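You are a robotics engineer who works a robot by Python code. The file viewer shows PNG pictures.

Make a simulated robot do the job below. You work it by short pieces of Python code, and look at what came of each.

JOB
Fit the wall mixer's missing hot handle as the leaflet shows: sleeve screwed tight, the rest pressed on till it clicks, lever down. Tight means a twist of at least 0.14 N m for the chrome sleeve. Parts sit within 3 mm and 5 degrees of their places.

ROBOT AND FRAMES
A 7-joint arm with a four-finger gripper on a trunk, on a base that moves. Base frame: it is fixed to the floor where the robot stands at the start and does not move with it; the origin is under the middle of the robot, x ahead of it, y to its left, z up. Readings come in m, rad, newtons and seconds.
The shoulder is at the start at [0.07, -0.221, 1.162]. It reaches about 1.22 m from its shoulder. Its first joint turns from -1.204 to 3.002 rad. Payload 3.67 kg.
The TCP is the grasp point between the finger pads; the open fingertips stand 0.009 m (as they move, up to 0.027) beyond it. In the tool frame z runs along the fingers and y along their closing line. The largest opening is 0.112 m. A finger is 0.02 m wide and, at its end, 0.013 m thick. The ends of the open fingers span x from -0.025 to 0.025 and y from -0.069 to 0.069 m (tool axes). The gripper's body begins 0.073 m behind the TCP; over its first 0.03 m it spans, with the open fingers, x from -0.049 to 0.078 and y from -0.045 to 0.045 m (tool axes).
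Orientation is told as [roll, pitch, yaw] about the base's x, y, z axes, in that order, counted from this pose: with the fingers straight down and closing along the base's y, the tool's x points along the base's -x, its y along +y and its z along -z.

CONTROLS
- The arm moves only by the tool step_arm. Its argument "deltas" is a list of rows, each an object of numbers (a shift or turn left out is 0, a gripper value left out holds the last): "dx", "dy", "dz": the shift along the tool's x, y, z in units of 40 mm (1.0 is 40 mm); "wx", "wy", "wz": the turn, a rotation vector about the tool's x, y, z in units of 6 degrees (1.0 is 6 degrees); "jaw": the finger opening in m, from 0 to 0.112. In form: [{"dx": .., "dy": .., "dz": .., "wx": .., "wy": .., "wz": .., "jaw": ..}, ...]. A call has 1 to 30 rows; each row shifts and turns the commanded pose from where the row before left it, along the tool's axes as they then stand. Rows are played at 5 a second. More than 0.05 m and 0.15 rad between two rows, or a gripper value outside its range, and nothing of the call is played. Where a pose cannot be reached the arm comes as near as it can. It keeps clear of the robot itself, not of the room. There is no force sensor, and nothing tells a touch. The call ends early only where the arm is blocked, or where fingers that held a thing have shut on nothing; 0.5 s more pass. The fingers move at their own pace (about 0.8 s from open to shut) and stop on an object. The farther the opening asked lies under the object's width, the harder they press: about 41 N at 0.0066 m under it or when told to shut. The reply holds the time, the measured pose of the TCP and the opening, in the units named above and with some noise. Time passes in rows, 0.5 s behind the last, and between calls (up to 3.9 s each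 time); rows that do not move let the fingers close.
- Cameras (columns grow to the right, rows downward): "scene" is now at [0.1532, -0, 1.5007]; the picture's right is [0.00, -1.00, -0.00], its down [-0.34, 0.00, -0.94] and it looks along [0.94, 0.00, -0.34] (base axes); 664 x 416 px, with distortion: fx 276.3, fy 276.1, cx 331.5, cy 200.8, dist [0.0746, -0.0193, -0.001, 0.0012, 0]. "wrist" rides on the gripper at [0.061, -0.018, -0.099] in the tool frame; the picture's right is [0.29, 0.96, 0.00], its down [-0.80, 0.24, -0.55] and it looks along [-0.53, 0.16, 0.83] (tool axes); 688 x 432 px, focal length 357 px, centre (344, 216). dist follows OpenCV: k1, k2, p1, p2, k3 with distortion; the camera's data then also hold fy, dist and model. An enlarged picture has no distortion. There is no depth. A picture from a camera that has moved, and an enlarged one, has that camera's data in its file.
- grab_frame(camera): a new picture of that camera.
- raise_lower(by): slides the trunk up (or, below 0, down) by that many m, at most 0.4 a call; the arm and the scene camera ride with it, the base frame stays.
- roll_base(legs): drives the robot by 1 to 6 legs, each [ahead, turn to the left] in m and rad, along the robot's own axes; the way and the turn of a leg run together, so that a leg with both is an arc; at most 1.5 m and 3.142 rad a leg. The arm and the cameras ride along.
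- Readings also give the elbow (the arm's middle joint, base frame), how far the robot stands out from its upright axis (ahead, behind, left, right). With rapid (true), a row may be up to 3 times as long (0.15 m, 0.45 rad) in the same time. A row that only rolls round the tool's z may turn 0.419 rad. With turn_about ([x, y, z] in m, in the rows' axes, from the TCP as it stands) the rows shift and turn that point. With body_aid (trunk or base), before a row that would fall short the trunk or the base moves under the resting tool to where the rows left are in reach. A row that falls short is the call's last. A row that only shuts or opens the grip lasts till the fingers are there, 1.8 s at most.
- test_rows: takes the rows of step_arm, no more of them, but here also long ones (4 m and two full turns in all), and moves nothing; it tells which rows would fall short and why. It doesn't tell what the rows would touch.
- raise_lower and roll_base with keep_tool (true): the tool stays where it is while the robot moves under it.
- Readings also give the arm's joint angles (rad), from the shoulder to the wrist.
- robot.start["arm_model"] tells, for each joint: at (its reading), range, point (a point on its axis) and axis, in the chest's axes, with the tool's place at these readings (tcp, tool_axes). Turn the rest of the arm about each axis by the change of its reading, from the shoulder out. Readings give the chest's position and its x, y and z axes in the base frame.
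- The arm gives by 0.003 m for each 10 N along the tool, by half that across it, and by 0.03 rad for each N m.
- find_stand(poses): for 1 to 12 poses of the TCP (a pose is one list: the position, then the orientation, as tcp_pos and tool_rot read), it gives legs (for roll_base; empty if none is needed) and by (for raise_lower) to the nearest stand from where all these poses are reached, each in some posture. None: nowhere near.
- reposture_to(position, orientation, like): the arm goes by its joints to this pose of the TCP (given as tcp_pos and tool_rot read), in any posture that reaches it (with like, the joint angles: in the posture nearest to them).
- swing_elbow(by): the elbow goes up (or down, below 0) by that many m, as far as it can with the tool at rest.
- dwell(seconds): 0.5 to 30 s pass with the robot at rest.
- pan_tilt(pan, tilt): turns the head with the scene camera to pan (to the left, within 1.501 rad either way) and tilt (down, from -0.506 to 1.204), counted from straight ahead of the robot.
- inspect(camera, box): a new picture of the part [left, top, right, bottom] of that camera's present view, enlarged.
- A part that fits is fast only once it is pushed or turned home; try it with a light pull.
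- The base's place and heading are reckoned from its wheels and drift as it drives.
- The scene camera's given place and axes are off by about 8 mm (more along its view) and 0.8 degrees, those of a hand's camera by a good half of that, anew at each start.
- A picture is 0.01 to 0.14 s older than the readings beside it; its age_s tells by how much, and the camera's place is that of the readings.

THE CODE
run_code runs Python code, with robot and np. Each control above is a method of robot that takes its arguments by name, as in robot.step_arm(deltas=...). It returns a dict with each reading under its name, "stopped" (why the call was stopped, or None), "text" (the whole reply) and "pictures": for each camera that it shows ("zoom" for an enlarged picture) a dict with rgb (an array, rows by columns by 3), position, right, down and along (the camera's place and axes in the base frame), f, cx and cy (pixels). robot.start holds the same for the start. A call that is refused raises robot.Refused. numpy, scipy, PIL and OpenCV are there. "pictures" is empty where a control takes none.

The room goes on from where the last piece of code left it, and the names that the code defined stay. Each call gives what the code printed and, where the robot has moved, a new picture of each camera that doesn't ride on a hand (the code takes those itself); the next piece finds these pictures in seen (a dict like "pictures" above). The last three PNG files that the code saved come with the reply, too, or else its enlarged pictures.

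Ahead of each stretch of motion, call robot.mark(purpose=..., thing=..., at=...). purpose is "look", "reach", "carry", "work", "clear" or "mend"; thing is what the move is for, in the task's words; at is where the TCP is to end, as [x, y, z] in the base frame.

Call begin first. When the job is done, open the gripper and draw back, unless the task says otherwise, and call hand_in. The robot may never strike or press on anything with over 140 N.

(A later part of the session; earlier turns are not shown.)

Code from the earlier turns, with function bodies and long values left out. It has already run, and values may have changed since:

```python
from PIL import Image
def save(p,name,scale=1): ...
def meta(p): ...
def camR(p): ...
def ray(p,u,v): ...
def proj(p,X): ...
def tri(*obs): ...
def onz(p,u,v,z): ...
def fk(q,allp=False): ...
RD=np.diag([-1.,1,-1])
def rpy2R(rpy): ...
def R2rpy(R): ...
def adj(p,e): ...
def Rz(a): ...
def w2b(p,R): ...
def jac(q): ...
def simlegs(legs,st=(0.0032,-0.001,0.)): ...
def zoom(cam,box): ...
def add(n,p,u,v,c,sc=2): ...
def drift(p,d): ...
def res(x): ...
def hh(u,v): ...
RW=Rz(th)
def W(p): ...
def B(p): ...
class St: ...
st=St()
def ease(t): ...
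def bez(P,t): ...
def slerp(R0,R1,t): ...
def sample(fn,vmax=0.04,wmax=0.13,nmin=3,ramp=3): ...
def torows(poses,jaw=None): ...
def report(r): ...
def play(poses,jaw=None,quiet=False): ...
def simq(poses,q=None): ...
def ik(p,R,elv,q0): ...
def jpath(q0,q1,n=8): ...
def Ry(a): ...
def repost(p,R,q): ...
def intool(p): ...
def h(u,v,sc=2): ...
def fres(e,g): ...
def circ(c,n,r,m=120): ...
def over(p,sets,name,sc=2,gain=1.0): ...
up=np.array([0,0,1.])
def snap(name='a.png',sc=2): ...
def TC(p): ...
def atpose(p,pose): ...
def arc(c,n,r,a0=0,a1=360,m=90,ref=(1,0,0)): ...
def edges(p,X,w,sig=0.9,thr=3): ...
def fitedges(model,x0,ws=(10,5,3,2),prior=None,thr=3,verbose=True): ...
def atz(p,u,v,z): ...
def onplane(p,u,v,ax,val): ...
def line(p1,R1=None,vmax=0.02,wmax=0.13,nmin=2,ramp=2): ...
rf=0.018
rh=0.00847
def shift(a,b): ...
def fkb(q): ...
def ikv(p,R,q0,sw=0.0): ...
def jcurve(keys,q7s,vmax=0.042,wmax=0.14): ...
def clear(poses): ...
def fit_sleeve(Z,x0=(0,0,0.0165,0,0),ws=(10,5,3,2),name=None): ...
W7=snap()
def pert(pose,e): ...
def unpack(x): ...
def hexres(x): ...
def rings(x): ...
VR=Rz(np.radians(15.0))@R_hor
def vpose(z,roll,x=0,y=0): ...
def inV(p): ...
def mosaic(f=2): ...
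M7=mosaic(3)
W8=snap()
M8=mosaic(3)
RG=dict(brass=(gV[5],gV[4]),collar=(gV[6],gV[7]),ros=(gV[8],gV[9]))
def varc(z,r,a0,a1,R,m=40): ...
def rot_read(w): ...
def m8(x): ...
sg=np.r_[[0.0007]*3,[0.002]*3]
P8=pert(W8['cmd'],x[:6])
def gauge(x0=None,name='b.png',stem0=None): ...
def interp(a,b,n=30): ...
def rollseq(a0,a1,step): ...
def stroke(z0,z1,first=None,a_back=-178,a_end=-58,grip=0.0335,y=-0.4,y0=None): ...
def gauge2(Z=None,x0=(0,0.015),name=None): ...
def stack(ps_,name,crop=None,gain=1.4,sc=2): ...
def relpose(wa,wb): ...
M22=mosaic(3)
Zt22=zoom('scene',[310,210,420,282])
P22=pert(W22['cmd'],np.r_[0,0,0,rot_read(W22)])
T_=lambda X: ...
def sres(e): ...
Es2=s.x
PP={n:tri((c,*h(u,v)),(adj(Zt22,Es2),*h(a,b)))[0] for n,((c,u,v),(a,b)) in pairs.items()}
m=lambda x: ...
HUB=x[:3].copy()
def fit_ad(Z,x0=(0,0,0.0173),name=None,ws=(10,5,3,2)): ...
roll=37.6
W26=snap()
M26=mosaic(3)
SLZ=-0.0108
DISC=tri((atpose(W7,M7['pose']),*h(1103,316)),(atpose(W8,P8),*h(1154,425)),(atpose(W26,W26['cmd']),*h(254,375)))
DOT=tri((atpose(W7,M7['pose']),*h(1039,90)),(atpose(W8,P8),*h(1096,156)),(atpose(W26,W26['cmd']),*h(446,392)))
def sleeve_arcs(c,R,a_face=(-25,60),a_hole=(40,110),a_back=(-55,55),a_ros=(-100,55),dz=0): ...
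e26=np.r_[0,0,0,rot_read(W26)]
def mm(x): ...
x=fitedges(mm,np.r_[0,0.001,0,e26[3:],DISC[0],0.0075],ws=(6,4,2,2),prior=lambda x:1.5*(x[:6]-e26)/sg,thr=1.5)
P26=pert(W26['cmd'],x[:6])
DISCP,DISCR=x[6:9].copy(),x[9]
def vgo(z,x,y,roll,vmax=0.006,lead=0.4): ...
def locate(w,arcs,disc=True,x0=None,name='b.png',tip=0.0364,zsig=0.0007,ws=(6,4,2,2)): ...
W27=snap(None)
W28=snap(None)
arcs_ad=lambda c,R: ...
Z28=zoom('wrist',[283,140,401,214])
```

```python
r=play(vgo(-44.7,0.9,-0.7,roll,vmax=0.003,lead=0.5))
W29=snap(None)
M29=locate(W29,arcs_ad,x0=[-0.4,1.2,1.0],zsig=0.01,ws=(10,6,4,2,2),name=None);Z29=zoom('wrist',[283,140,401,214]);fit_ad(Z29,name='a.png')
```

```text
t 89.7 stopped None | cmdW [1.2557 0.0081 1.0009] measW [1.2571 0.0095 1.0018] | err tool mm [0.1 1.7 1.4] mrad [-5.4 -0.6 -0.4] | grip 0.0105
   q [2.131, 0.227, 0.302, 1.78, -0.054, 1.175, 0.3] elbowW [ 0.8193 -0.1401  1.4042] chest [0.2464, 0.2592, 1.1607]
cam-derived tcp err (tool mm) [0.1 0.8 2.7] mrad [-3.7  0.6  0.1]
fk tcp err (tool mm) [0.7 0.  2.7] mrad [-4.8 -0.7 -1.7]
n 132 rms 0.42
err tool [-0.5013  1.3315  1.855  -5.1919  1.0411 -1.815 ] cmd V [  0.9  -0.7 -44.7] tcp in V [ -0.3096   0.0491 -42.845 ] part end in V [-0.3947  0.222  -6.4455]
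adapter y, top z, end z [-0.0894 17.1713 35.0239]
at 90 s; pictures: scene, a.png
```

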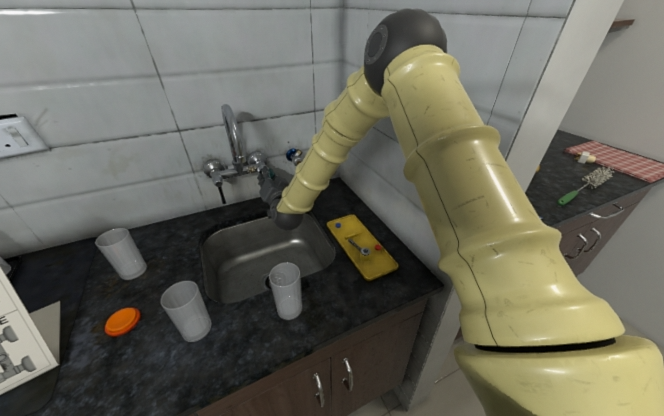

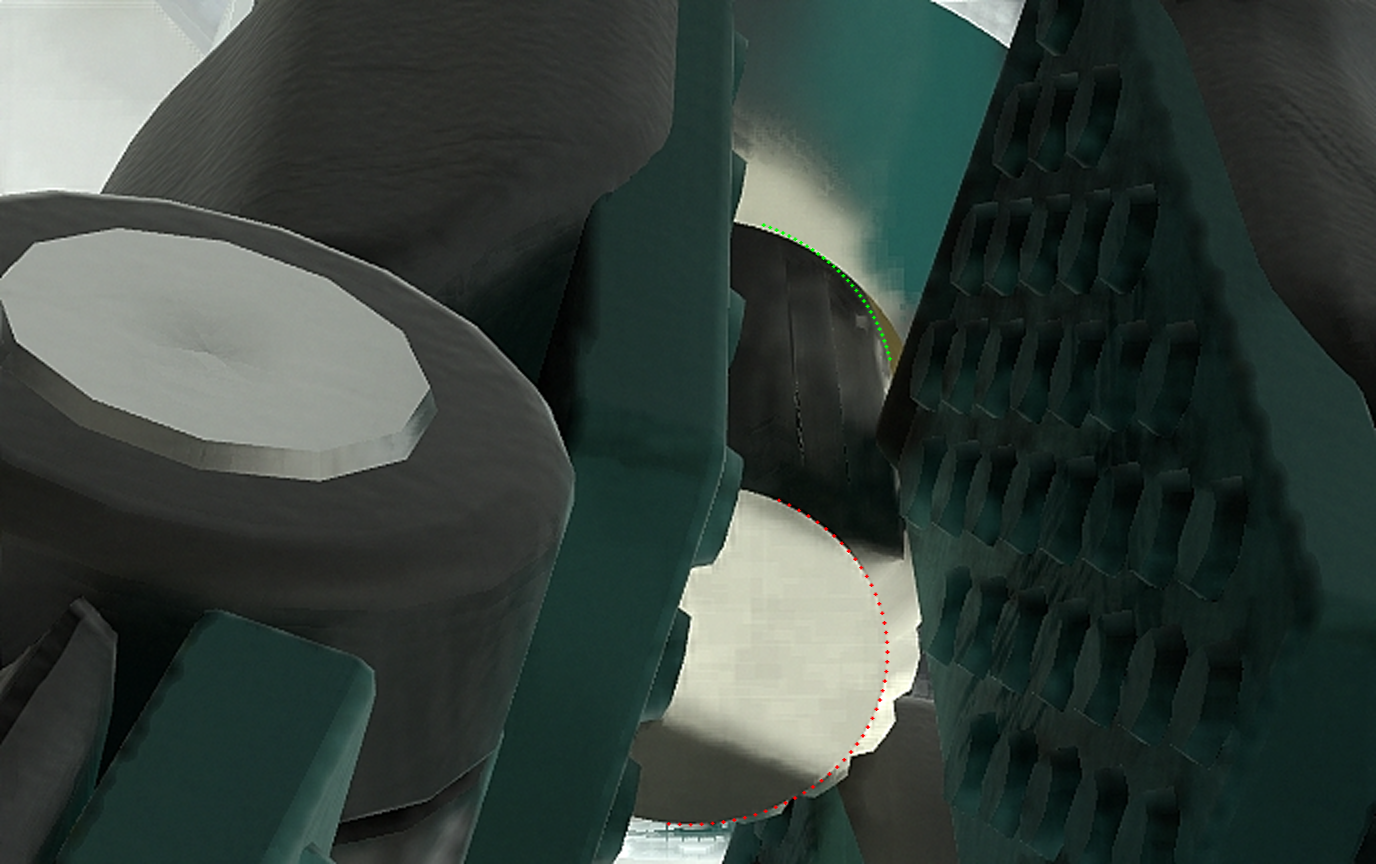

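```python
c22=atpose(M22,P22)
def lever_lines(c,org,d,r0,r1,s0,s1,m=30):
    out=[];d=np.array(d,float);d/=np.linalg.norm(d);n=np.cross(d,org-np.array(c['position']));n/=np.linalg.norm(n)
    s_=np.linspace(s0,s1,m);rr=r0+(r1-r0)*(s_-0.02)/0.05
    return [(c,org+np.outer(s_,d)+sg_*np.outer(rr,n)) for sg_ in (1,-1)]
cs=adj(Zt22,Es2)
def ml(x):
    d=RW@[np.cos(x[0]),np.sin(x[0]),0];return lever_lines(c22,np.array([*PP['hub'][:2],x[1]]),d,x[2],x[3],0.028,0.07)+lever_lines(cs,np.array([*PP['hub'][:2],x[1]]),d,x[2],x[3],0.035,0.07)
x=fitedges(ml,[np.radians(12),0.857,0.0055,0.0055],ws=(5,3,2));print(np.degrees(x[0]),x[1:]);lev_yaw=x[0];lev=x
Rh=RW@Rz(lev_yaw)@RD
pH=np.array([HUB[0],HUB[1],0.908])
p0,R0=vpose(-43.5,roll,0.7,-0.6)
keys=[(p0,R0),vpose(-110,roll),(B([1.15,-0.04,1.035]),RW@Ry(-1.2)@RD@Rz(np.radians(30))),(pH+B([0.03,0,0.13]),Rh),(pH+[0,0,0.06],Rh),(pH,Rh)]
poses,Q=jcurve(keys,[(1.2,.5),(1.3,.5),(.8,.4),(-.6,-.5),(-.5,-.5),(-.4,-.5)])
poses=[(p0,R0),(p0,R0)]+poses
clear(poses);o=simq(poses);print(o[-1],min(x[1][1] for x in o));print([inV(p+R[:,2]*0.027).round(1) for p,R in poses[:6]])
```

```text
n 120 rms 0.28
12.209800988110802 [0.8581 0.0049 0.0057]
tcp [1.257 0.008 1.001] z [ 1.    0.01 -0.  ] glass: wr 0.141 body 0.246 cam 0.240 | spout: body 0.131 cam 0.179 | wall: cam 0.365 wr 0.340
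tcp [1.257 0.008 1.001] z [ 1.    0.01 -0.  ] glass: wr 0.141 body 0.246 cam 0.240 | spout: body 0.131 cam 0.179 | wall: cam 0.365 wr 0.340
tcp [1.247 0.008 1.001] z [ 1.    0.01 -0.  ] glass: wr 0.133 body 0.237 cam 0.230 | spout: body 0.133 cam 0.180 | wall: cam 0.364 wr 0.339
tcp [ 1.226 -0.     1.004] z [ 1.    0.01 -0.06] glass: wr 0.122 body 0.220 cam 0.208 | spout: body 0.138 cam 0.183 | wall: cam 0.355 wr 0.332
tcp [ 1.211 -0.017  1.005] z [ 0.99 -0.   -0.16] glass: wr 0.130 body 0.214 cam 0.192 | spout: body 0.145 cam 0.188 | wall: cam 0.335 wr 0.318
tcp [ 1.198 -0.035  1.003] z [ 0.96 -0.02 -0.27] glass: wr 0.147 body 0.215 cam 0.184 | spout: body 0.155 cam 0.197 | wall: cam 0.314 wr 0.304
tcp [ 1.185 -0.053  0.999] z [ 0.92 -0.04 -0.38] glass: wr 0.166 body 0.217 cam 0.180 | spout: body 0.167 cam 0.210 | wall: cam 0.293 wr 0.289
tcp [ 1.171 -0.072  0.995] z [ 0.87 -0.06 -0.49] glass: wr 0.185 body 0.221 cam 0.179 | spout: body 0.182 cam 0.225 | wall: cam 0.272 wr 0.275
tcp [ 1.154 -0.089  0.99 ] z [ 0.81 -0.07 -0.59] glass: wr 0.204 body 0.224 cam 0.181 | spout: body 0.197 cam 0.243 | wall: cam 0.251 wr 0.260
tcp [ 1.134 -0.107  0.986] z [ 0.73 -0.08 -0.68] glass: wr 0.223 body 0.228 cam 0.186 | spout: body 0.215 cam 0.262 | wall: cam 0.231 wr 0.246
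tcp [ 1.111 -0.123  0.982] z [ 0.64 -0.09 -0.76] glass: wr 0.241 body 0.232 cam 0.195 | spout: body 0.233 cam 0.283 | wall: cam 0.212 wr 0.232
tcp [ 1.087 -0.138  0.979] z [ 0.55 -0.09 -0.83] glass: wr 0.258 body 0.235 cam 0.206 | spout: body 0.252 cam 0.305 | wall: cam 0.193 wr 0.217
tcp [ 1.06  -0.151  0.976] z [ 0.44 -0.09 -0.89] glass: wr 0.274 body 0.239 cam 0.219 | spout: body 0.271 cam 0.327 | wall: cam 0.175 wr 0.202
tcp [ 1.031 -0.163  0.974] z [ 0.33 -0.08 -0.94] glass: wr 0.288 body 0.243 cam 0.233 | spout: body 0.291 cam 0.350 | wall: cam 0.158 wr 0.188
tcp [ 1.001 -0.173  0.97 ] z [ 0.22 -0.06 -0.97] glass: wr 0.299 body 0.246 cam 0.248 | spout: body 0.312 cam 0.373 | wall: cam 0.141 wr 0.173
tcp [ 0.969 -0.182  0.962] z [ 0.1  -0.03 -0.99] glass: wr 0.305 body 0.248 cam 0.261 | spout: body 0.333 cam 0.396 | wall: cam 0.126 wr 0.158
tcp [ 0.941 -0.188  0.94 ] z [ 0.01 -0.   -1.  ] glass: wr 0.298 body 0.242 cam 0.265 | spout: body 0.354 cam 0.418 | wall: cam 0.114 wr 0.147
tcp [ 0.934 -0.188  0.918] z [ 0. -0. -1.] glass: wr 0.284 body 0.236 cam 0.261 | spout: body 0.364 cam 0.427 | wall: cam 0.112 wr 0.146
tcp [ 0.933 -0.188  0.908] z [-0. -0. -1.] glass: wr 0.278 body 0.233 cam 0.259 | spout: body 0.367 cam 0.430 | wall: cam 0.112 wr 0.146
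(array([ 2.5052,  0.1969, -0.1784,  2.0437, -0.1164, -0.4397, -0.3804]), array([ 0.7001, -0.1448,  1.5484]), array([ 0.9334, -0.1884,  1.1295])) -0.15086040808069362
[array([  0.7,  -0.6, -16.5]), array([  0.7,  -0.6, -16.5]), array([  0.6,  -1. , -26.3]), array([ -0.5,  -8.6, -47.3]), array([  1.4, -25.3, -63.3]), array([  6.6, -44. , -76.6])]
at 90 s; pictures: none, as the robot has not moved
```

```python
robot.mark(purpose='clear',thing='white splined adapter',at=vpose(-62,0)[0].tolist())
r=play([vpose(-43.3,roll,0.8,-0.6),vpose(-43.3,roll,0.8,-0.6),vpose(-51,roll,0.8,-0.6),vpose(-62,roll,0.8,-0.6)],jaw=[None,0.03,0.046,None])
W30=snap(None);Z30=zoom('wrist',[270,100,415,200]);save(Z30,'c.png',2)
keys=[(st.p,st.R),vpose(-95,roll),(B([1.15,-0.04,1.035]),RW@Ry(-1.2)@RD@Rz(np.radians(30))),(pH+B([0.03,0,0.13]),Rh),(pH+[0,0,0.06],Rh),(pH,Rh)]
poses,Q=jcurve(keys,[(1.2,.5),(1.3,.5),(.8,.4),(-.6,-.5),(-.5,-.5),(-.4,-.5)])
robot.mark(purpose='reach',thing='hot handle (lever)',at=[float(HUB[0]),float(HUB[1]),0.882])
r=play(poses)
W31=snap();Z31=zoom('wrist',[270,95,415,215]);T=TC(Z31)
m=lambda x:[(T,arc(x[:3],[0,0,1],0.0135))]
x=fitedges(m,[0,0,0.037],ws=(20,10,4,2));print(x*1000);hub_t=x
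over(T,[m(x)[0][1]],'b.png')
```

```text
t 91.2 stopped None | cmdW [1.2384 0.008  1.001 ] measW [1.2388 0.0077 1.0003] | err tool mm [ 0.4 -0.7  0.4] mrad [-4.4 -0.6 -1.4] | grip 0.0458
   q [2.145, 0.234, 0.298, 1.829, -0.058, 1.208, 0.298] elbowW [ 0.8123 -0.1485  1.4083] chest [0.2463, 0.259, 1.1607]
cam-derived tcp err (tool mm) [-0.9 -1.3  2.7] mrad [-6.3 -0.4 -0.3]
fk tcp err (tool mm) [ 1.2 -0.9  1. ] mrad [-6.1  0.5 -2.4]
t 95.1 stopped None | cmdW [ 0.9334 -0.1883  0.908 ] measW [ 0.9345 -0.1881  0.9082] | err tool mm [-1.1 -0.  -0.2] mrad [ 3.  -2.  -0.6] | grip 0.0458
   q [2.503, 0.197, -0.176, 2.042, -0.124, -0.436, -0.374] elbowW [ 0.6985 -0.1437  1.548 ] chest [0.2461, 0.259, 1.1607]
cam-derived tcp err (tool mm) [-2.1 -1.8 -0.8] mrad [ 1.2 -1.7  1.5]
fk tcp err (tool mm) [-1.1 -0.4  0.7] mrad [ 3.2 -2.6 -1.8]
n 90 rms 0.3
[ 2.0943  0.867  36.6566]
at 95 s; pictures: scene, c.png, a.png, b.png
```

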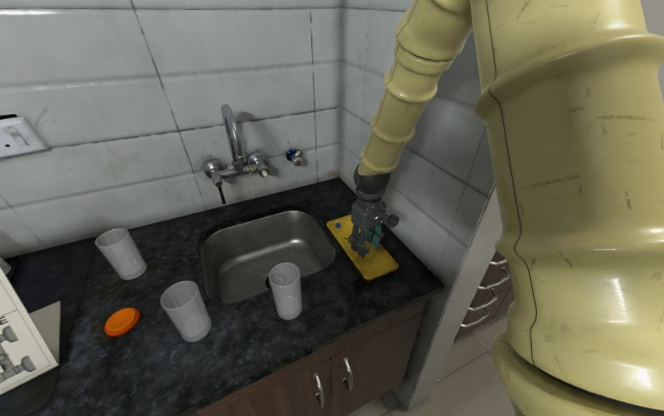

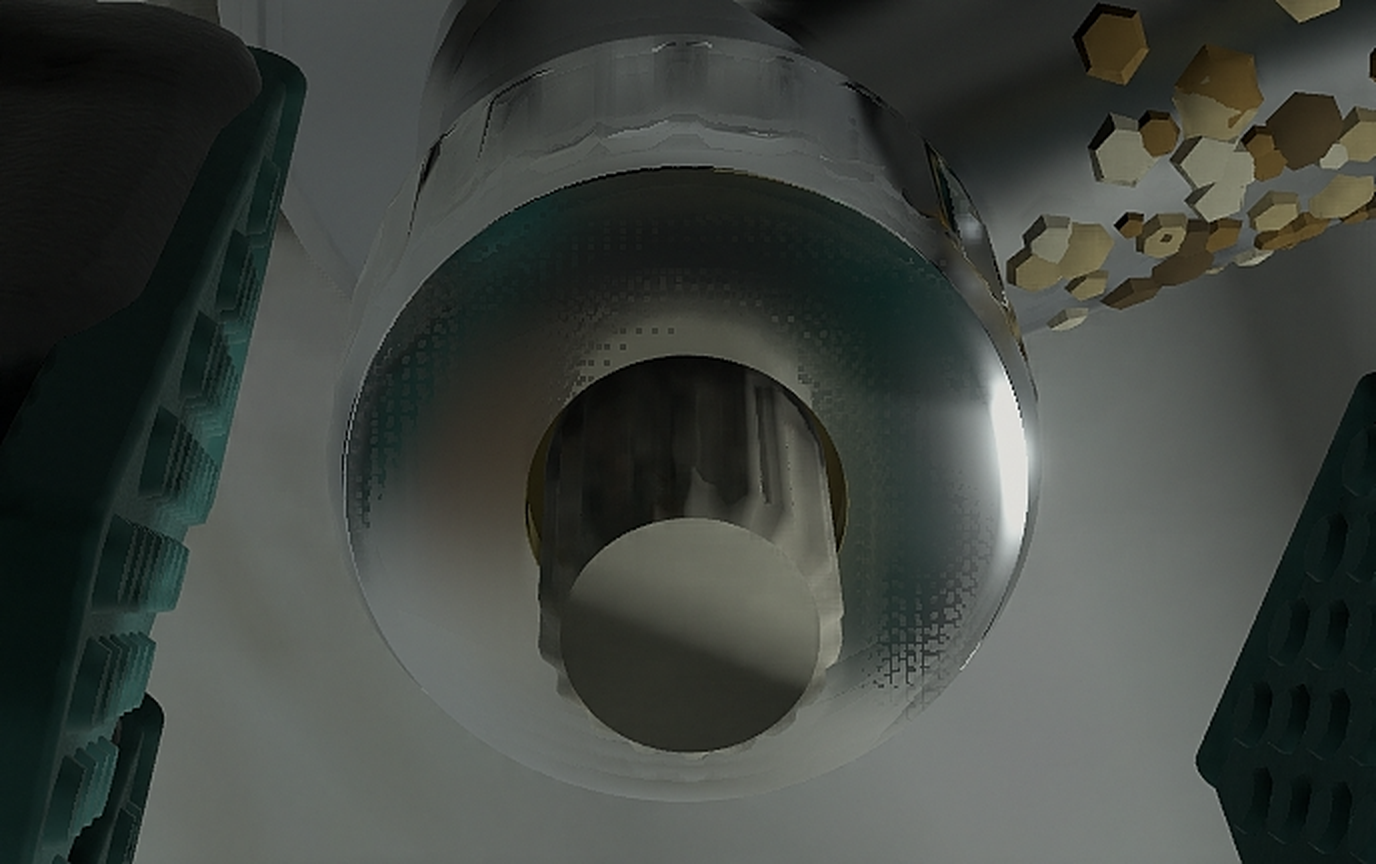

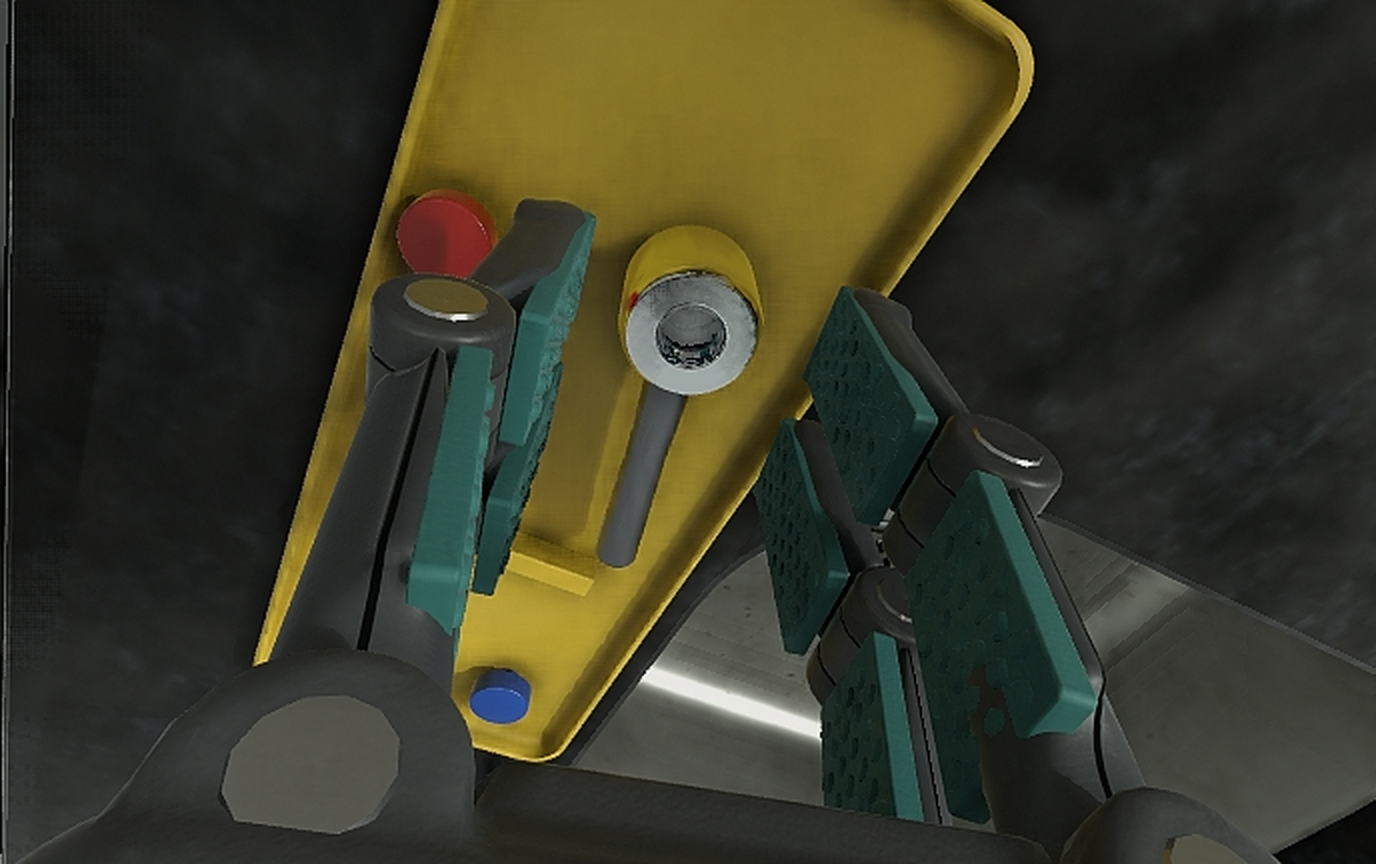

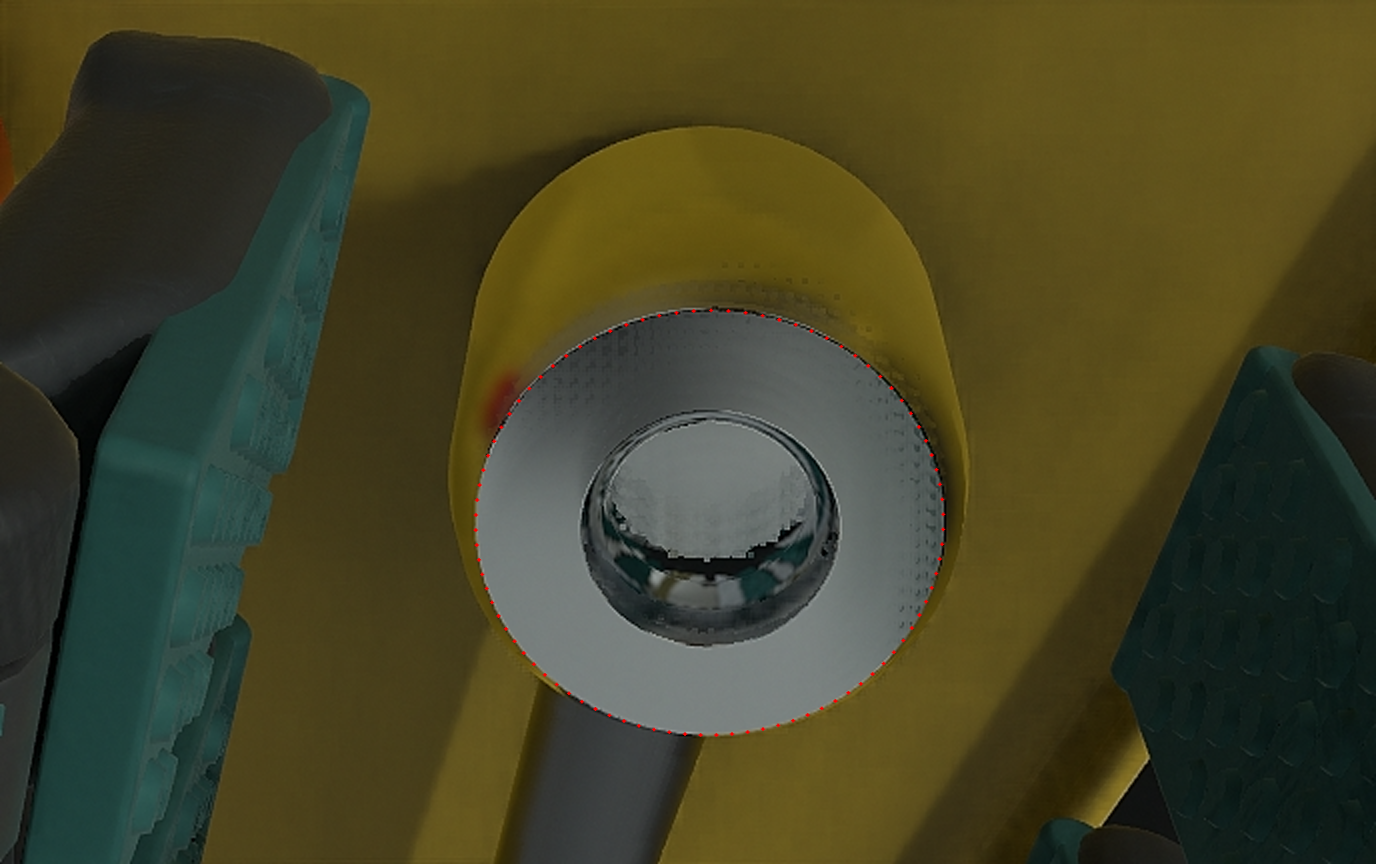

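```python
Zc31=zoom('wrist',[165,80,283,154]);Zm31=zoom('scene',[215,140,325,209])
p0,R0=st.p.copy(),st.R.copy()
ctrl=[p0,p0+R0@[0.0017,0.0008,0.008],p0+R0@[0.0017,0.0008,0.0255]]
poses=sample(lambda t:(bez(ctrl,t),R0),vmax=0.012,ramp=2);poses=poses+[poses[-1]]*2
r=play(poses,jaw=[None]*(len(poses)-1)+[0.021])
W32=snap();Z32=zoom('wrist',[250,120,430,350])
def fit_handle(Z,x0=(0,0,0.0112,0,0,0.028,0,0.0135),name=None,ws=(10,5,3,2)):
    T=TC(Z);ref=[0.958,-0.287,0]
    def m(x):
        n=np.array([x[3],x[4],1]);d=np.array([-np.cos(x[6]),-np.sin(x[6]),0]);d=d-n*(d@n)
        return [(T,arc(x[:3],n,0.0135,-180,180,90,ref)),(T,arc(x[:3],n,0.0075,-180,180,60,ref)),(T,arc(x[:3]+n*x[5],n,0.0155,-70,70,40,ref))]+lever_lines(T,x[:3]+n*x[7],d,lev[2],lev[3],0.03,0.07)
    x=fitedges(m,x0,ws=ws,thr=1.5,prior=lambda x:np.r_[x[3]/0.01,x[4]/0.01,(x[7]-0.0135)/0.0003,x[0]/0.0003]);print('hub',x*1000,'lever deg',np.degrees(x[6]))
    if name: over(T,[X for _,X in m(x)],name,gain=1.3)
    return x
xh=fit_handle(Z32,name='b.png')
```

```text
t 96.6 stopped None | cmdW [ 0.9315 -0.1879  0.8825] measW [ 0.9319 -0.1877  0.8813] | err tool mm [-0.4  0.2  1.2] mrad [ 3.  -2.  -0.6] | grip 0.029
   q [2.459, 0.202, -0.171, 2.042, -0.124, -0.391, -0.37] elbowW [ 0.7176 -0.1459  1.5363] chest [0.2461, 0.259, 1.1607]
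cam-derived tcp err (tool mm) [-2.1 -1.6 -1.1] mrad [ 2.9 -2.1  0.6]
fk tcp err (tool mm) [-1.6  0.1  0.6] mrad [ 3.1 -4.2  1.3]
n 250 rms 0.33
hub [ 0.323   0.0215 10.9966 -4.8549  1.6955 26.5129 11.0105 13.413 ] lever deg 0.6308577375764931
at 97 s; pictures: scene, a.png, b.png
```

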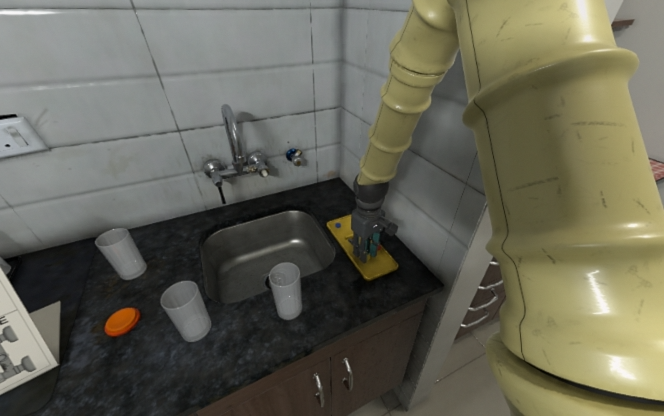

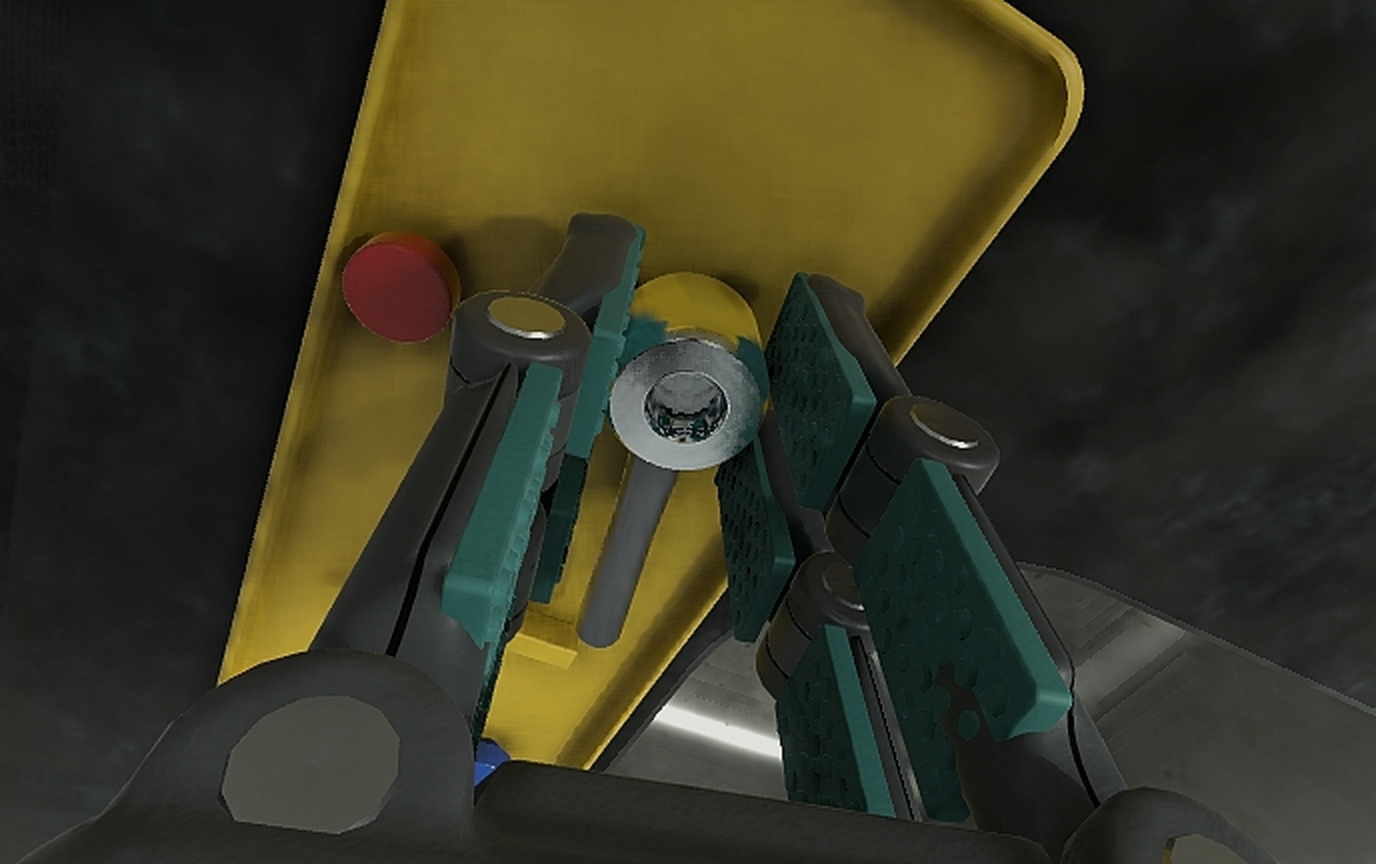

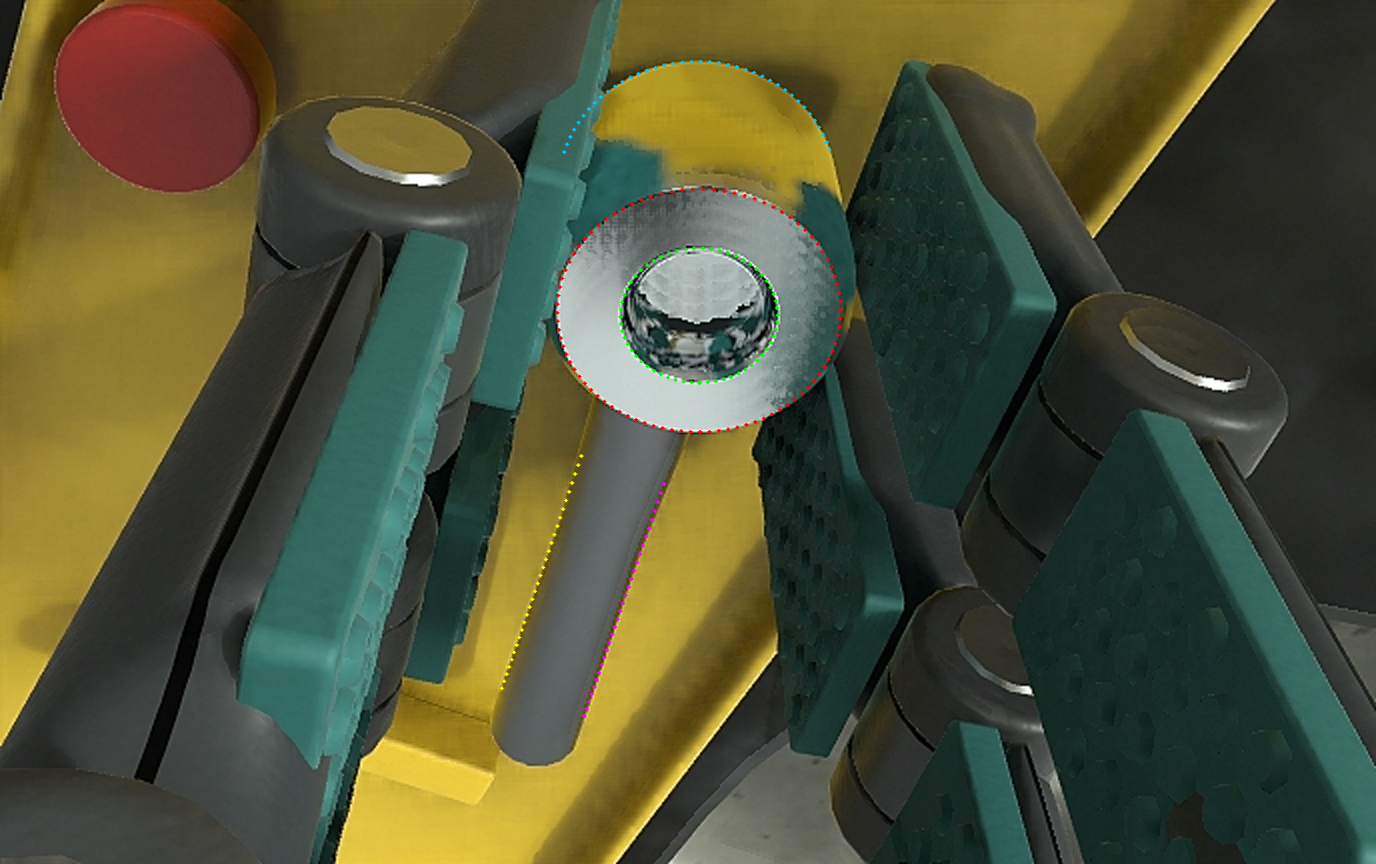

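```python
Zc32=zoom('wrist',[130,100,260,182])
roll=-180.6
pS,RS=vpose(-77,roll,0,-0.5)
keys=[(st.p,st.R),(st.p+[0,0,0.09],st.R),(st.p+B([0.02,0.0,0.17]),st.R@Rz(-0.15)),(B([1.15,-0.05,1.03]),RW@Ry(-1.15)@RD@Rz(np.radians(-140))),(pS,RS)]
poses,Q=jcurve(keys,[(-.35,-.5),(-.5,-.5),(-.6,-.6),(.8,-2.4),(1.2,-3.1)],wmax=0.145)
print(len(poses));clear(poses);print([W(p+R@[-0.078,0,0.025]).round(3) for p,R in poses[::2]])
print(robot.test_rows(deltas=torows(poses))['text'])
```

```text
27
tcp [ 0.932 -0.188  0.892] z [ 0.  0. -1.] glass: wr 0.269 body 0.230 cam 0.256 | spout: body 0.372 cam 0.434 | wall: cam 0.113 wr 0.146
tcp [ 0.935 -0.188  0.915] z [ 0. -0. -1.] glass: wr 0.282 body 0.234 cam 0.260 | spout: body 0.364 cam 0.427 | wall: cam 0.112 wr 0.146
tcp [ 0.947 -0.186  0.948] z [ 0.04 -0.01 -1.  ] glass: wr 0.301 body 0.244 cam 0.271 | spout: body 0.349 cam 0.415 | wall: cam 0.110 wr 0.150
tcp [ 0.964 -0.183  0.965] z [ 0.09 -0.03 -1.  ] glass: wr 0.308 body 0.249 cam 0.279 | spout: body 0.336 cam 0.404 | wall: cam 0.108 wr 0.157
tcp [ 0.98  -0.179  0.974] z [ 0.15 -0.04 -0.99] glass: wr 0.308 body 0.250 cam 0.284 | spout: body 0.325 cam 0.393 | wall: cam 0.108 wr 0.164
tcp [ 0.997 -0.175  0.979] z [ 0.21 -0.06 -0.98] glass: wr 0.306 body 0.250 cam 0.287 | spout: body 0.314 cam 0.382 | wall: cam 0.109 wr 0.172
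tcp [ 1.013 -0.17   0.982] z [ 0.27 -0.07 -0.96] glass: wr 0.301 body 0.249 cam 0.290 | spout: body 0.303 cam 0.370 | wall: cam 0.111 wr 0.179
tcp [ 1.029 -0.165  0.984] z [ 0.33 -0.08 -0.94] glass: wr 0.296 body 0.248 cam 0.293 | spout: body 0.292 cam 0.357 | wall: cam 0.114 wr 0.187
tcp [ 1.045 -0.158  0.986] z [ 0.39 -0.09 -0.92] glass: wr 0.289 body 0.247 cam 0.295 | spout: body 0.281 cam 0.343 | wall: cam 0.118 wr 0.194
tcp [ 1.061 -0.152  0.988] z [ 0.45 -0.09 -0.89] glass: wr 0.281 body 0.245 cam 0.296 | spout: body 0.270 cam 0.329 | wall: cam 0.125 wr 0.202
tcp [ 1.076 -0.145  0.989] z [ 0.51 -0.09 -0.85] glass: wr 0.273 body 0.243 cam 0.298 | spout: body 0.259 cam 0.315 | wall: cam 0.132 wr 0.210
tcp [ 1.091 -0.137  0.991] z [ 0.57 -0.09 -0.82] glass: wr 0.264 body 0.241 cam 0.299 | spout: body 0.248 cam 0.299 | wall: cam 0.141 wr 0.218
tcp [ 1.105 -0.129  0.992] z [ 0.62 -0.09 -0.78] glass: wr 0.255 body 0.239 cam 0.299 | spout: body 0.237 cam 0.284 | wall: cam 0.151 wr 0.226
tcp [ 1.119 -0.12   0.994] z [ 0.67 -0.09 -0.73] glass: wr 0.245 body 0.237 cam 0.299 | spout: body 0.226 cam 0.267 | wall: cam 0.163 wr 0.234
tcp [ 1.132 -0.11   0.996] z [ 0.72 -0.08 -0.69] glass: wr 0.235 body 0.234 cam 0.298 | spout: body 0.215 cam 0.251 | wall: cam 0.176 wr 0.242
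tcp [ 1.145 -0.1    0.998] z [ 0.77 -0.08 -0.64] glass: wr 0.224 body 0.232 cam 0.296 | spout: body 0.205 cam 0.233 | wall: cam 0.190 wr 0.250
tcp [ 1.156 -0.09   1.   ] z [ 0.81 -0.07 -0.58] glass: wr 0.212 body 0.230 cam 0.294 | spout: body 0.195 cam 0.216 | wall: cam 0.205 wr 0.259
tcp [ 1.167 -0.079  1.002] z [ 0.85 -0.06 -0.52] glass: wr 0.201 body 0.228 cam 0.290 | spout: body 0.185 cam 0.198 | wall: cam 0.222 wr 0.267
tcp [ 1.177 -0.068  1.004] z [ 0.88 -0.05 -0.46] glass: wr 0.189 body 0.226 cam 0.285 | spout: body 0.175 cam 0.181 | wall: cam 0.238 wr 0.276
tcp [ 1.186 -0.057  1.006] z [ 0.92 -0.04 -0.4 ] glass: wr 0.176 body 0.223 cam 0.279 | spout: body 0.166 cam 0.163 | wall: cam 0.256 wr 0.285
tcp [ 1.194 -0.046  1.007] z [ 0.94 -0.02 -0.33] glass: wr 0.164 body 0.221 cam 0.272 | spout: body 0.158 cam 0.146 | wall: cam 0.274 wr 0.294
tcp [ 1.201 -0.034  1.008] z [ 0.96 -0.01 -0.27] glass: wr 0.151 body 0.219 cam 0.264 | spout: body 0.151 cam 0.129 | wall: cam 0.293 wr 0.303
tcp [ 1.208 -0.022  1.009] z [ 0.98 -0.   -0.19] glass: wr 0.139 body 0.217 cam 0.254 | spout: body 0.146 cam 0.114 | wall: cam 0.311 wr 0.312
tcp [ 1.214 -0.011  1.008] z [ 0.99  0.01 -0.12] glass: wr 0.127 body 0.215 cam 0.245 | spout: body 0.142 cam 0.101 | wall: cam 0.330 wr 0.322
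tcp [ 1.219 -0.001  1.006] z [ 1.    0.01 -0.06] glass: wr 0.118 body 0.214 cam 0.236 | spout: body 0.140 cam 0.092 | wall: cam 0.347 wr 0.331
tcp [1.222 0.005 1.003] z [ 1.    0.01 -0.02] glass: wr 0.113 body 0.214 cam 0.230 | spout: body 0.141 cam 0.088 | wall: cam 0.357 wr 0.337
tcp [1.223 0.008 1.002] z [ 1.    0.01 -0.  ] glass: wr 0.112 body 0.214 cam 0.228 | spout: body 0.141 cam 0.088 | wall: cam 0.361 wr 0.340
[array([ 1.009, -0.171,  0.867]), array([ 1.022, -0.163,  0.925]), array([ 1.05 , -0.139,  0.957]), array([ 1.072, -0.115,  0.969]), array([ 1.091, -0.092,  0.972]), array([ 1.108, -0.072,  0.971]), array([ 1.124, -0.053,  0.966]), array([ 1.14 , -0.038,  0.959]), array([ 1.157, -0.025,  0.95 ]), array([ 1.176, -0.014,  0.942]), array([ 1.197, -0.005,  0.936]), array([1.218, 0.001, 0.931]), array([1.239, 0.006, 0.927]), array([1.248, 0.007, 0.924])]
every row is in reach
at 97 s; pictures: scene, 265_zoom.png
```

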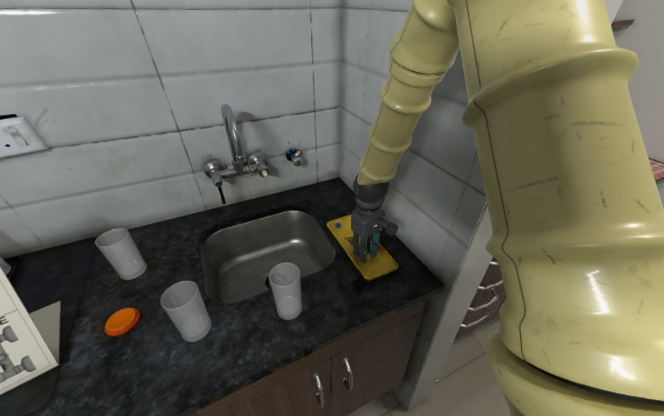

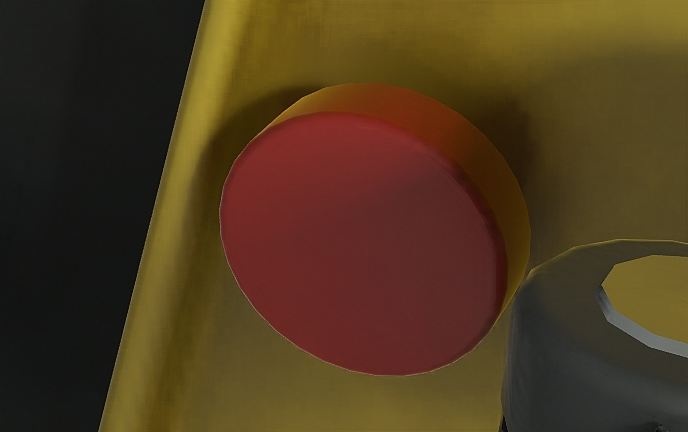

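```python
robot.mark(purpose='carry',thing='hot handle (lever)',at=vpose(-51,0)[0].tolist())
r=play(poses)
W33=snap();Z33=zoom('wrist',[250,120,430,350]);xh=fit_handle(Z33,x0=xh,ws=(5,3,2))
arcs_h=lambda c,R:sleeve_arcs(c,R,a_face=(-35,100),a_hole=None,a_back=(-35,60),a_ros=(-70,75))
M33=locate(W33,arcs_h,tip=0.0395)
```

```text
t 103.6 stopped None | cmdW [1.2234 0.0079 1.0018] measW [1.2237 0.0093 1.0018] | err tool mm [ 0.  -1.3  0.4] mrad [-0.2 -0.8 -0.3] | grip 0.029
   q [2.196, -0.311, -0.168, 1.869, 0.134, 1.204, -2.88] elbowW [0.7961 0.1159 1.4222] chest [0.2461, 0.2591, 1.1603]
cam-derived tcp err (tool mm) [ 0.3 -0.4  1.7] mrad [-0.5 -1.9  1.3]
fk tcp err (tool mm) [-0.3 -0.1  1. ] mrad [ 0.3 -0.1  0.5]
n 249 rms 0.36
hub [ 0.3092 -0.0312 10.9771 -3.5249  3.0638 26.636  11.717  13.4628] lever deg 0.6713370629679638
n 135 rms 0.43
err tool [ 0.5063 -0.3474  0.2827  0.7871  0.0588  1.113 ] cmd V [ -0.   -0.5 -77. ] tcp in V [ -0.5027  -0.1473 -76.7173] part end in V [ -0.5047  -0.1162 -37.2173]
at 104 s; pictures: scene, a.png, b.png
```

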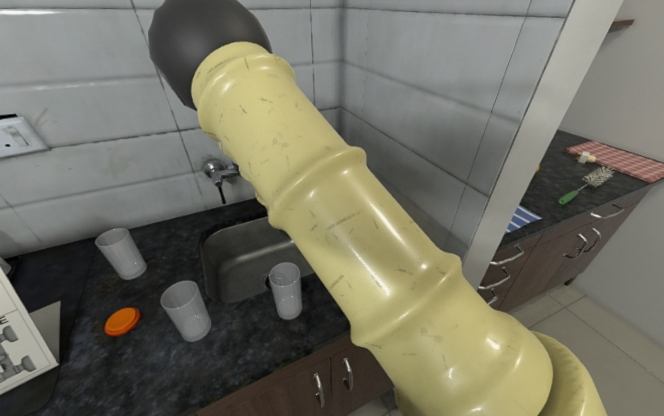

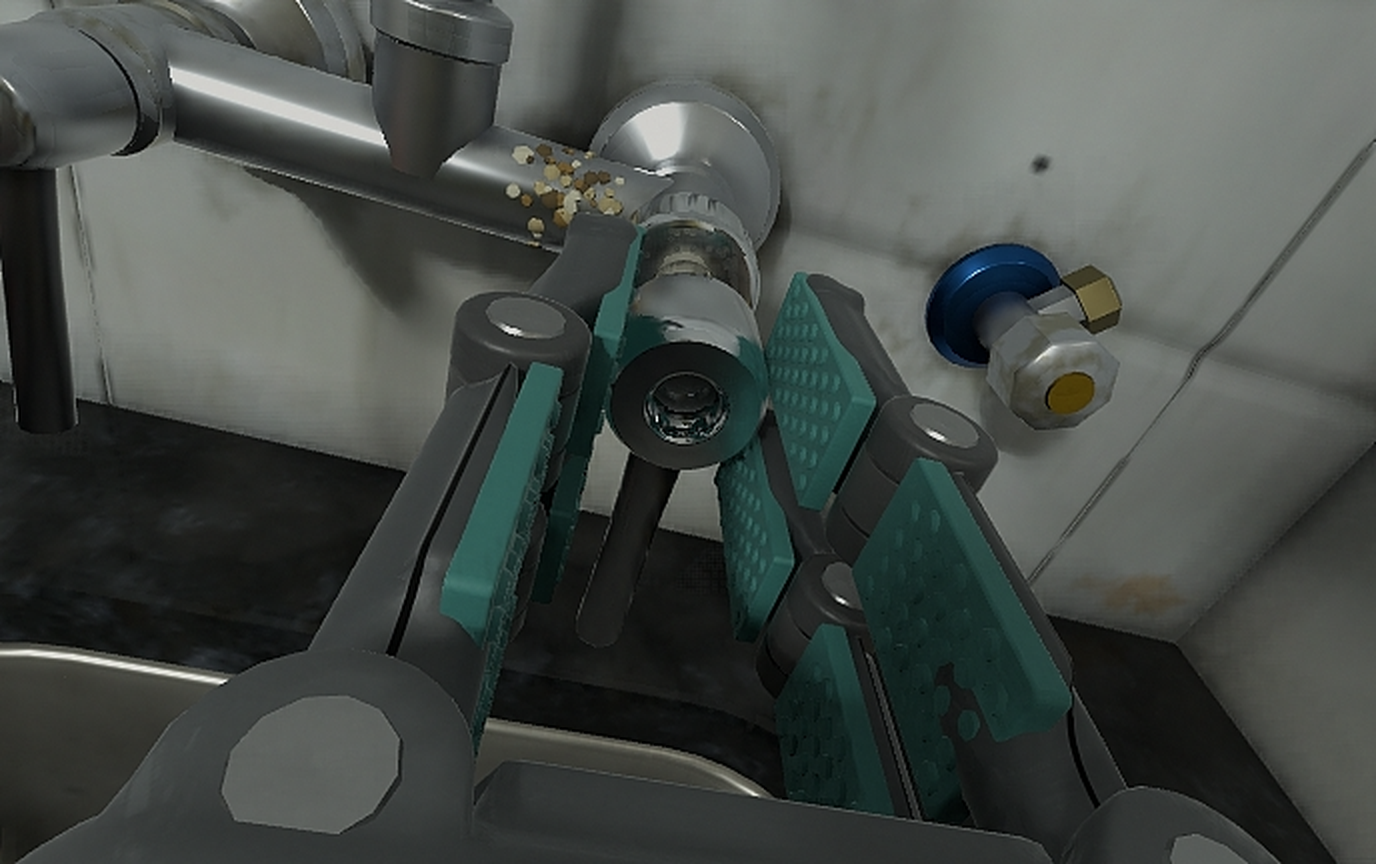

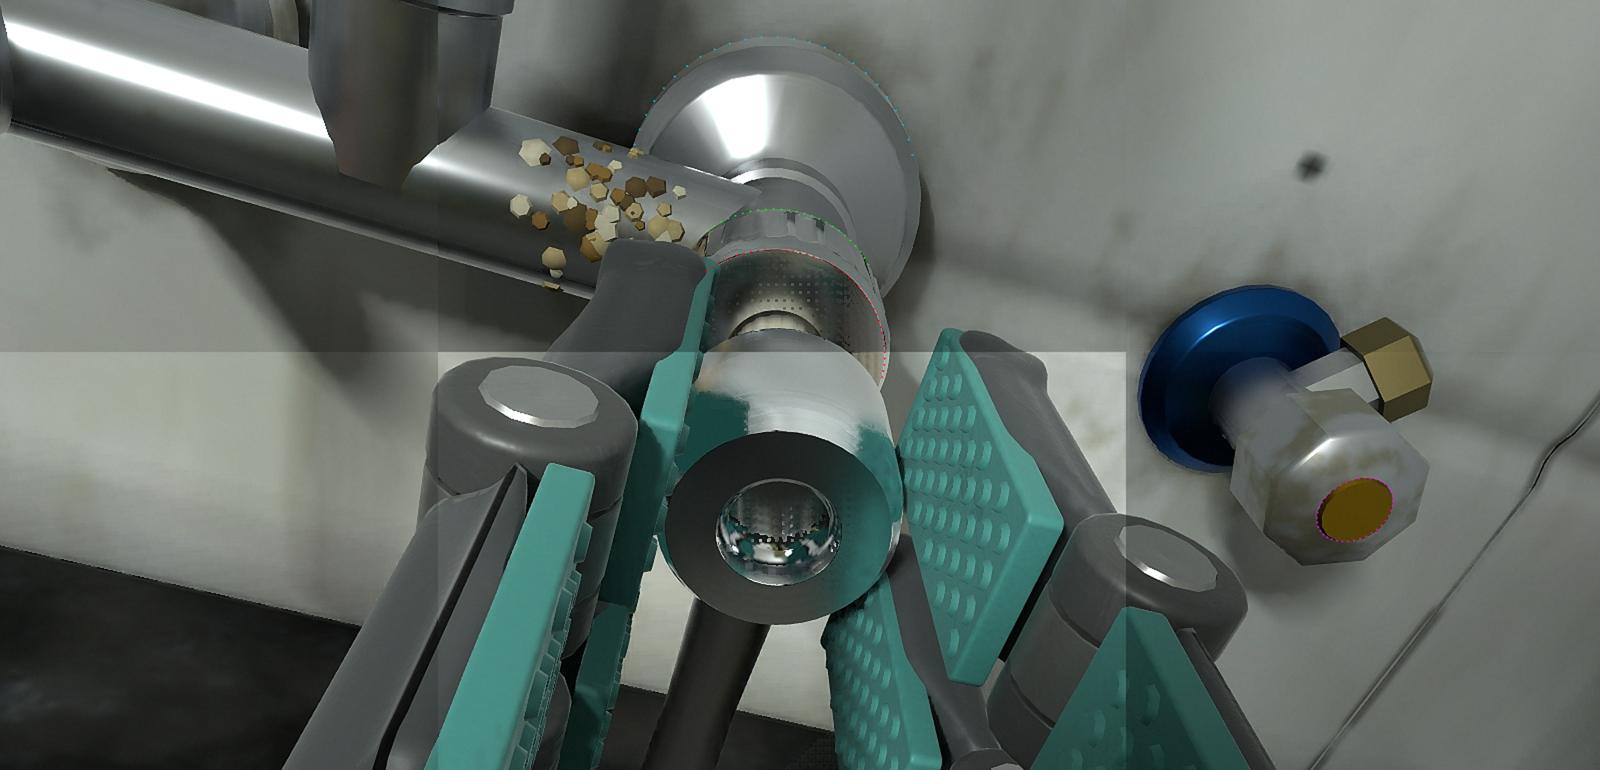

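```python
robot.mark(purpose='work',thing='hot handle (lever)',at=vpose(-51.3,0)[0].tolist())
poses=[vpose(z,roll,0.55*f,-0.45) for z,f in [(-74,.5),(-70,1),(-66.5,1),(-63.5,1),(-60.5,1),(-57,1),(-53.5,1),(-50,1),(-47,1),(-45,1)]]
r=play(poses)
W34=snap();Z34=zoom('wrist',[250,120,430,350]);xh2=fit_handle(Z34,x0=xh,ws=(8,4,2))
arcs_h2=lambda c,R:sleeve_arcs(c,R,a_face=(-20,50),a_hole=None,a_back=(-25,50),a_ros=(-60,75))
M34=locate(W34,arcs_h2,tip=xh2[2],x0=[0.5,-0.3,-6.3],zsig=0.01,ws=(10,6,4,2,2))
```

```text
t 105.8 stopped None | cmdW [1.2554 0.0083 1.0013] measW [1.2494 0.0079 0.9995] | err tool mm [-1.8  0.3 -6. ] mrad [ 1.8 -4.2  2.8] | grip 0.029
   q [2.169, -0.3, -0.176, 1.798, 0.129, 1.155, -2.887] elbowW [0.8071 0.1075 1.4149] chest [0.2455, 0.2592, 1.1622]
cam-derived tcp err (tool mm) [-0.2 -0.1 -4.1] mrad [-1.4 -2.6  2.7]
fk tcp err (tool mm) [-0.8  0.1 -4.7] mrad [ 0.2 -5.3  0.9]
n 250 rms 0.38
hub [ 0.3178 -0.0255 10.9611 -1.6886 10.39   22.2295 13.039  13.4362] lever deg 0.7470777694196403
n 136 rms 0.37
err tool [-0.2154 -0.1555 -5.8208  0.1466 -3.4273  1.7183] cmd V [  0.55  -0.45 -45.  ] tcp in V [  0.767   -0.2967 -50.8208] part end in V [  0.8046  -0.2955 -39.8597]
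at 106 s; pictures: scene, a.png, b.png
```

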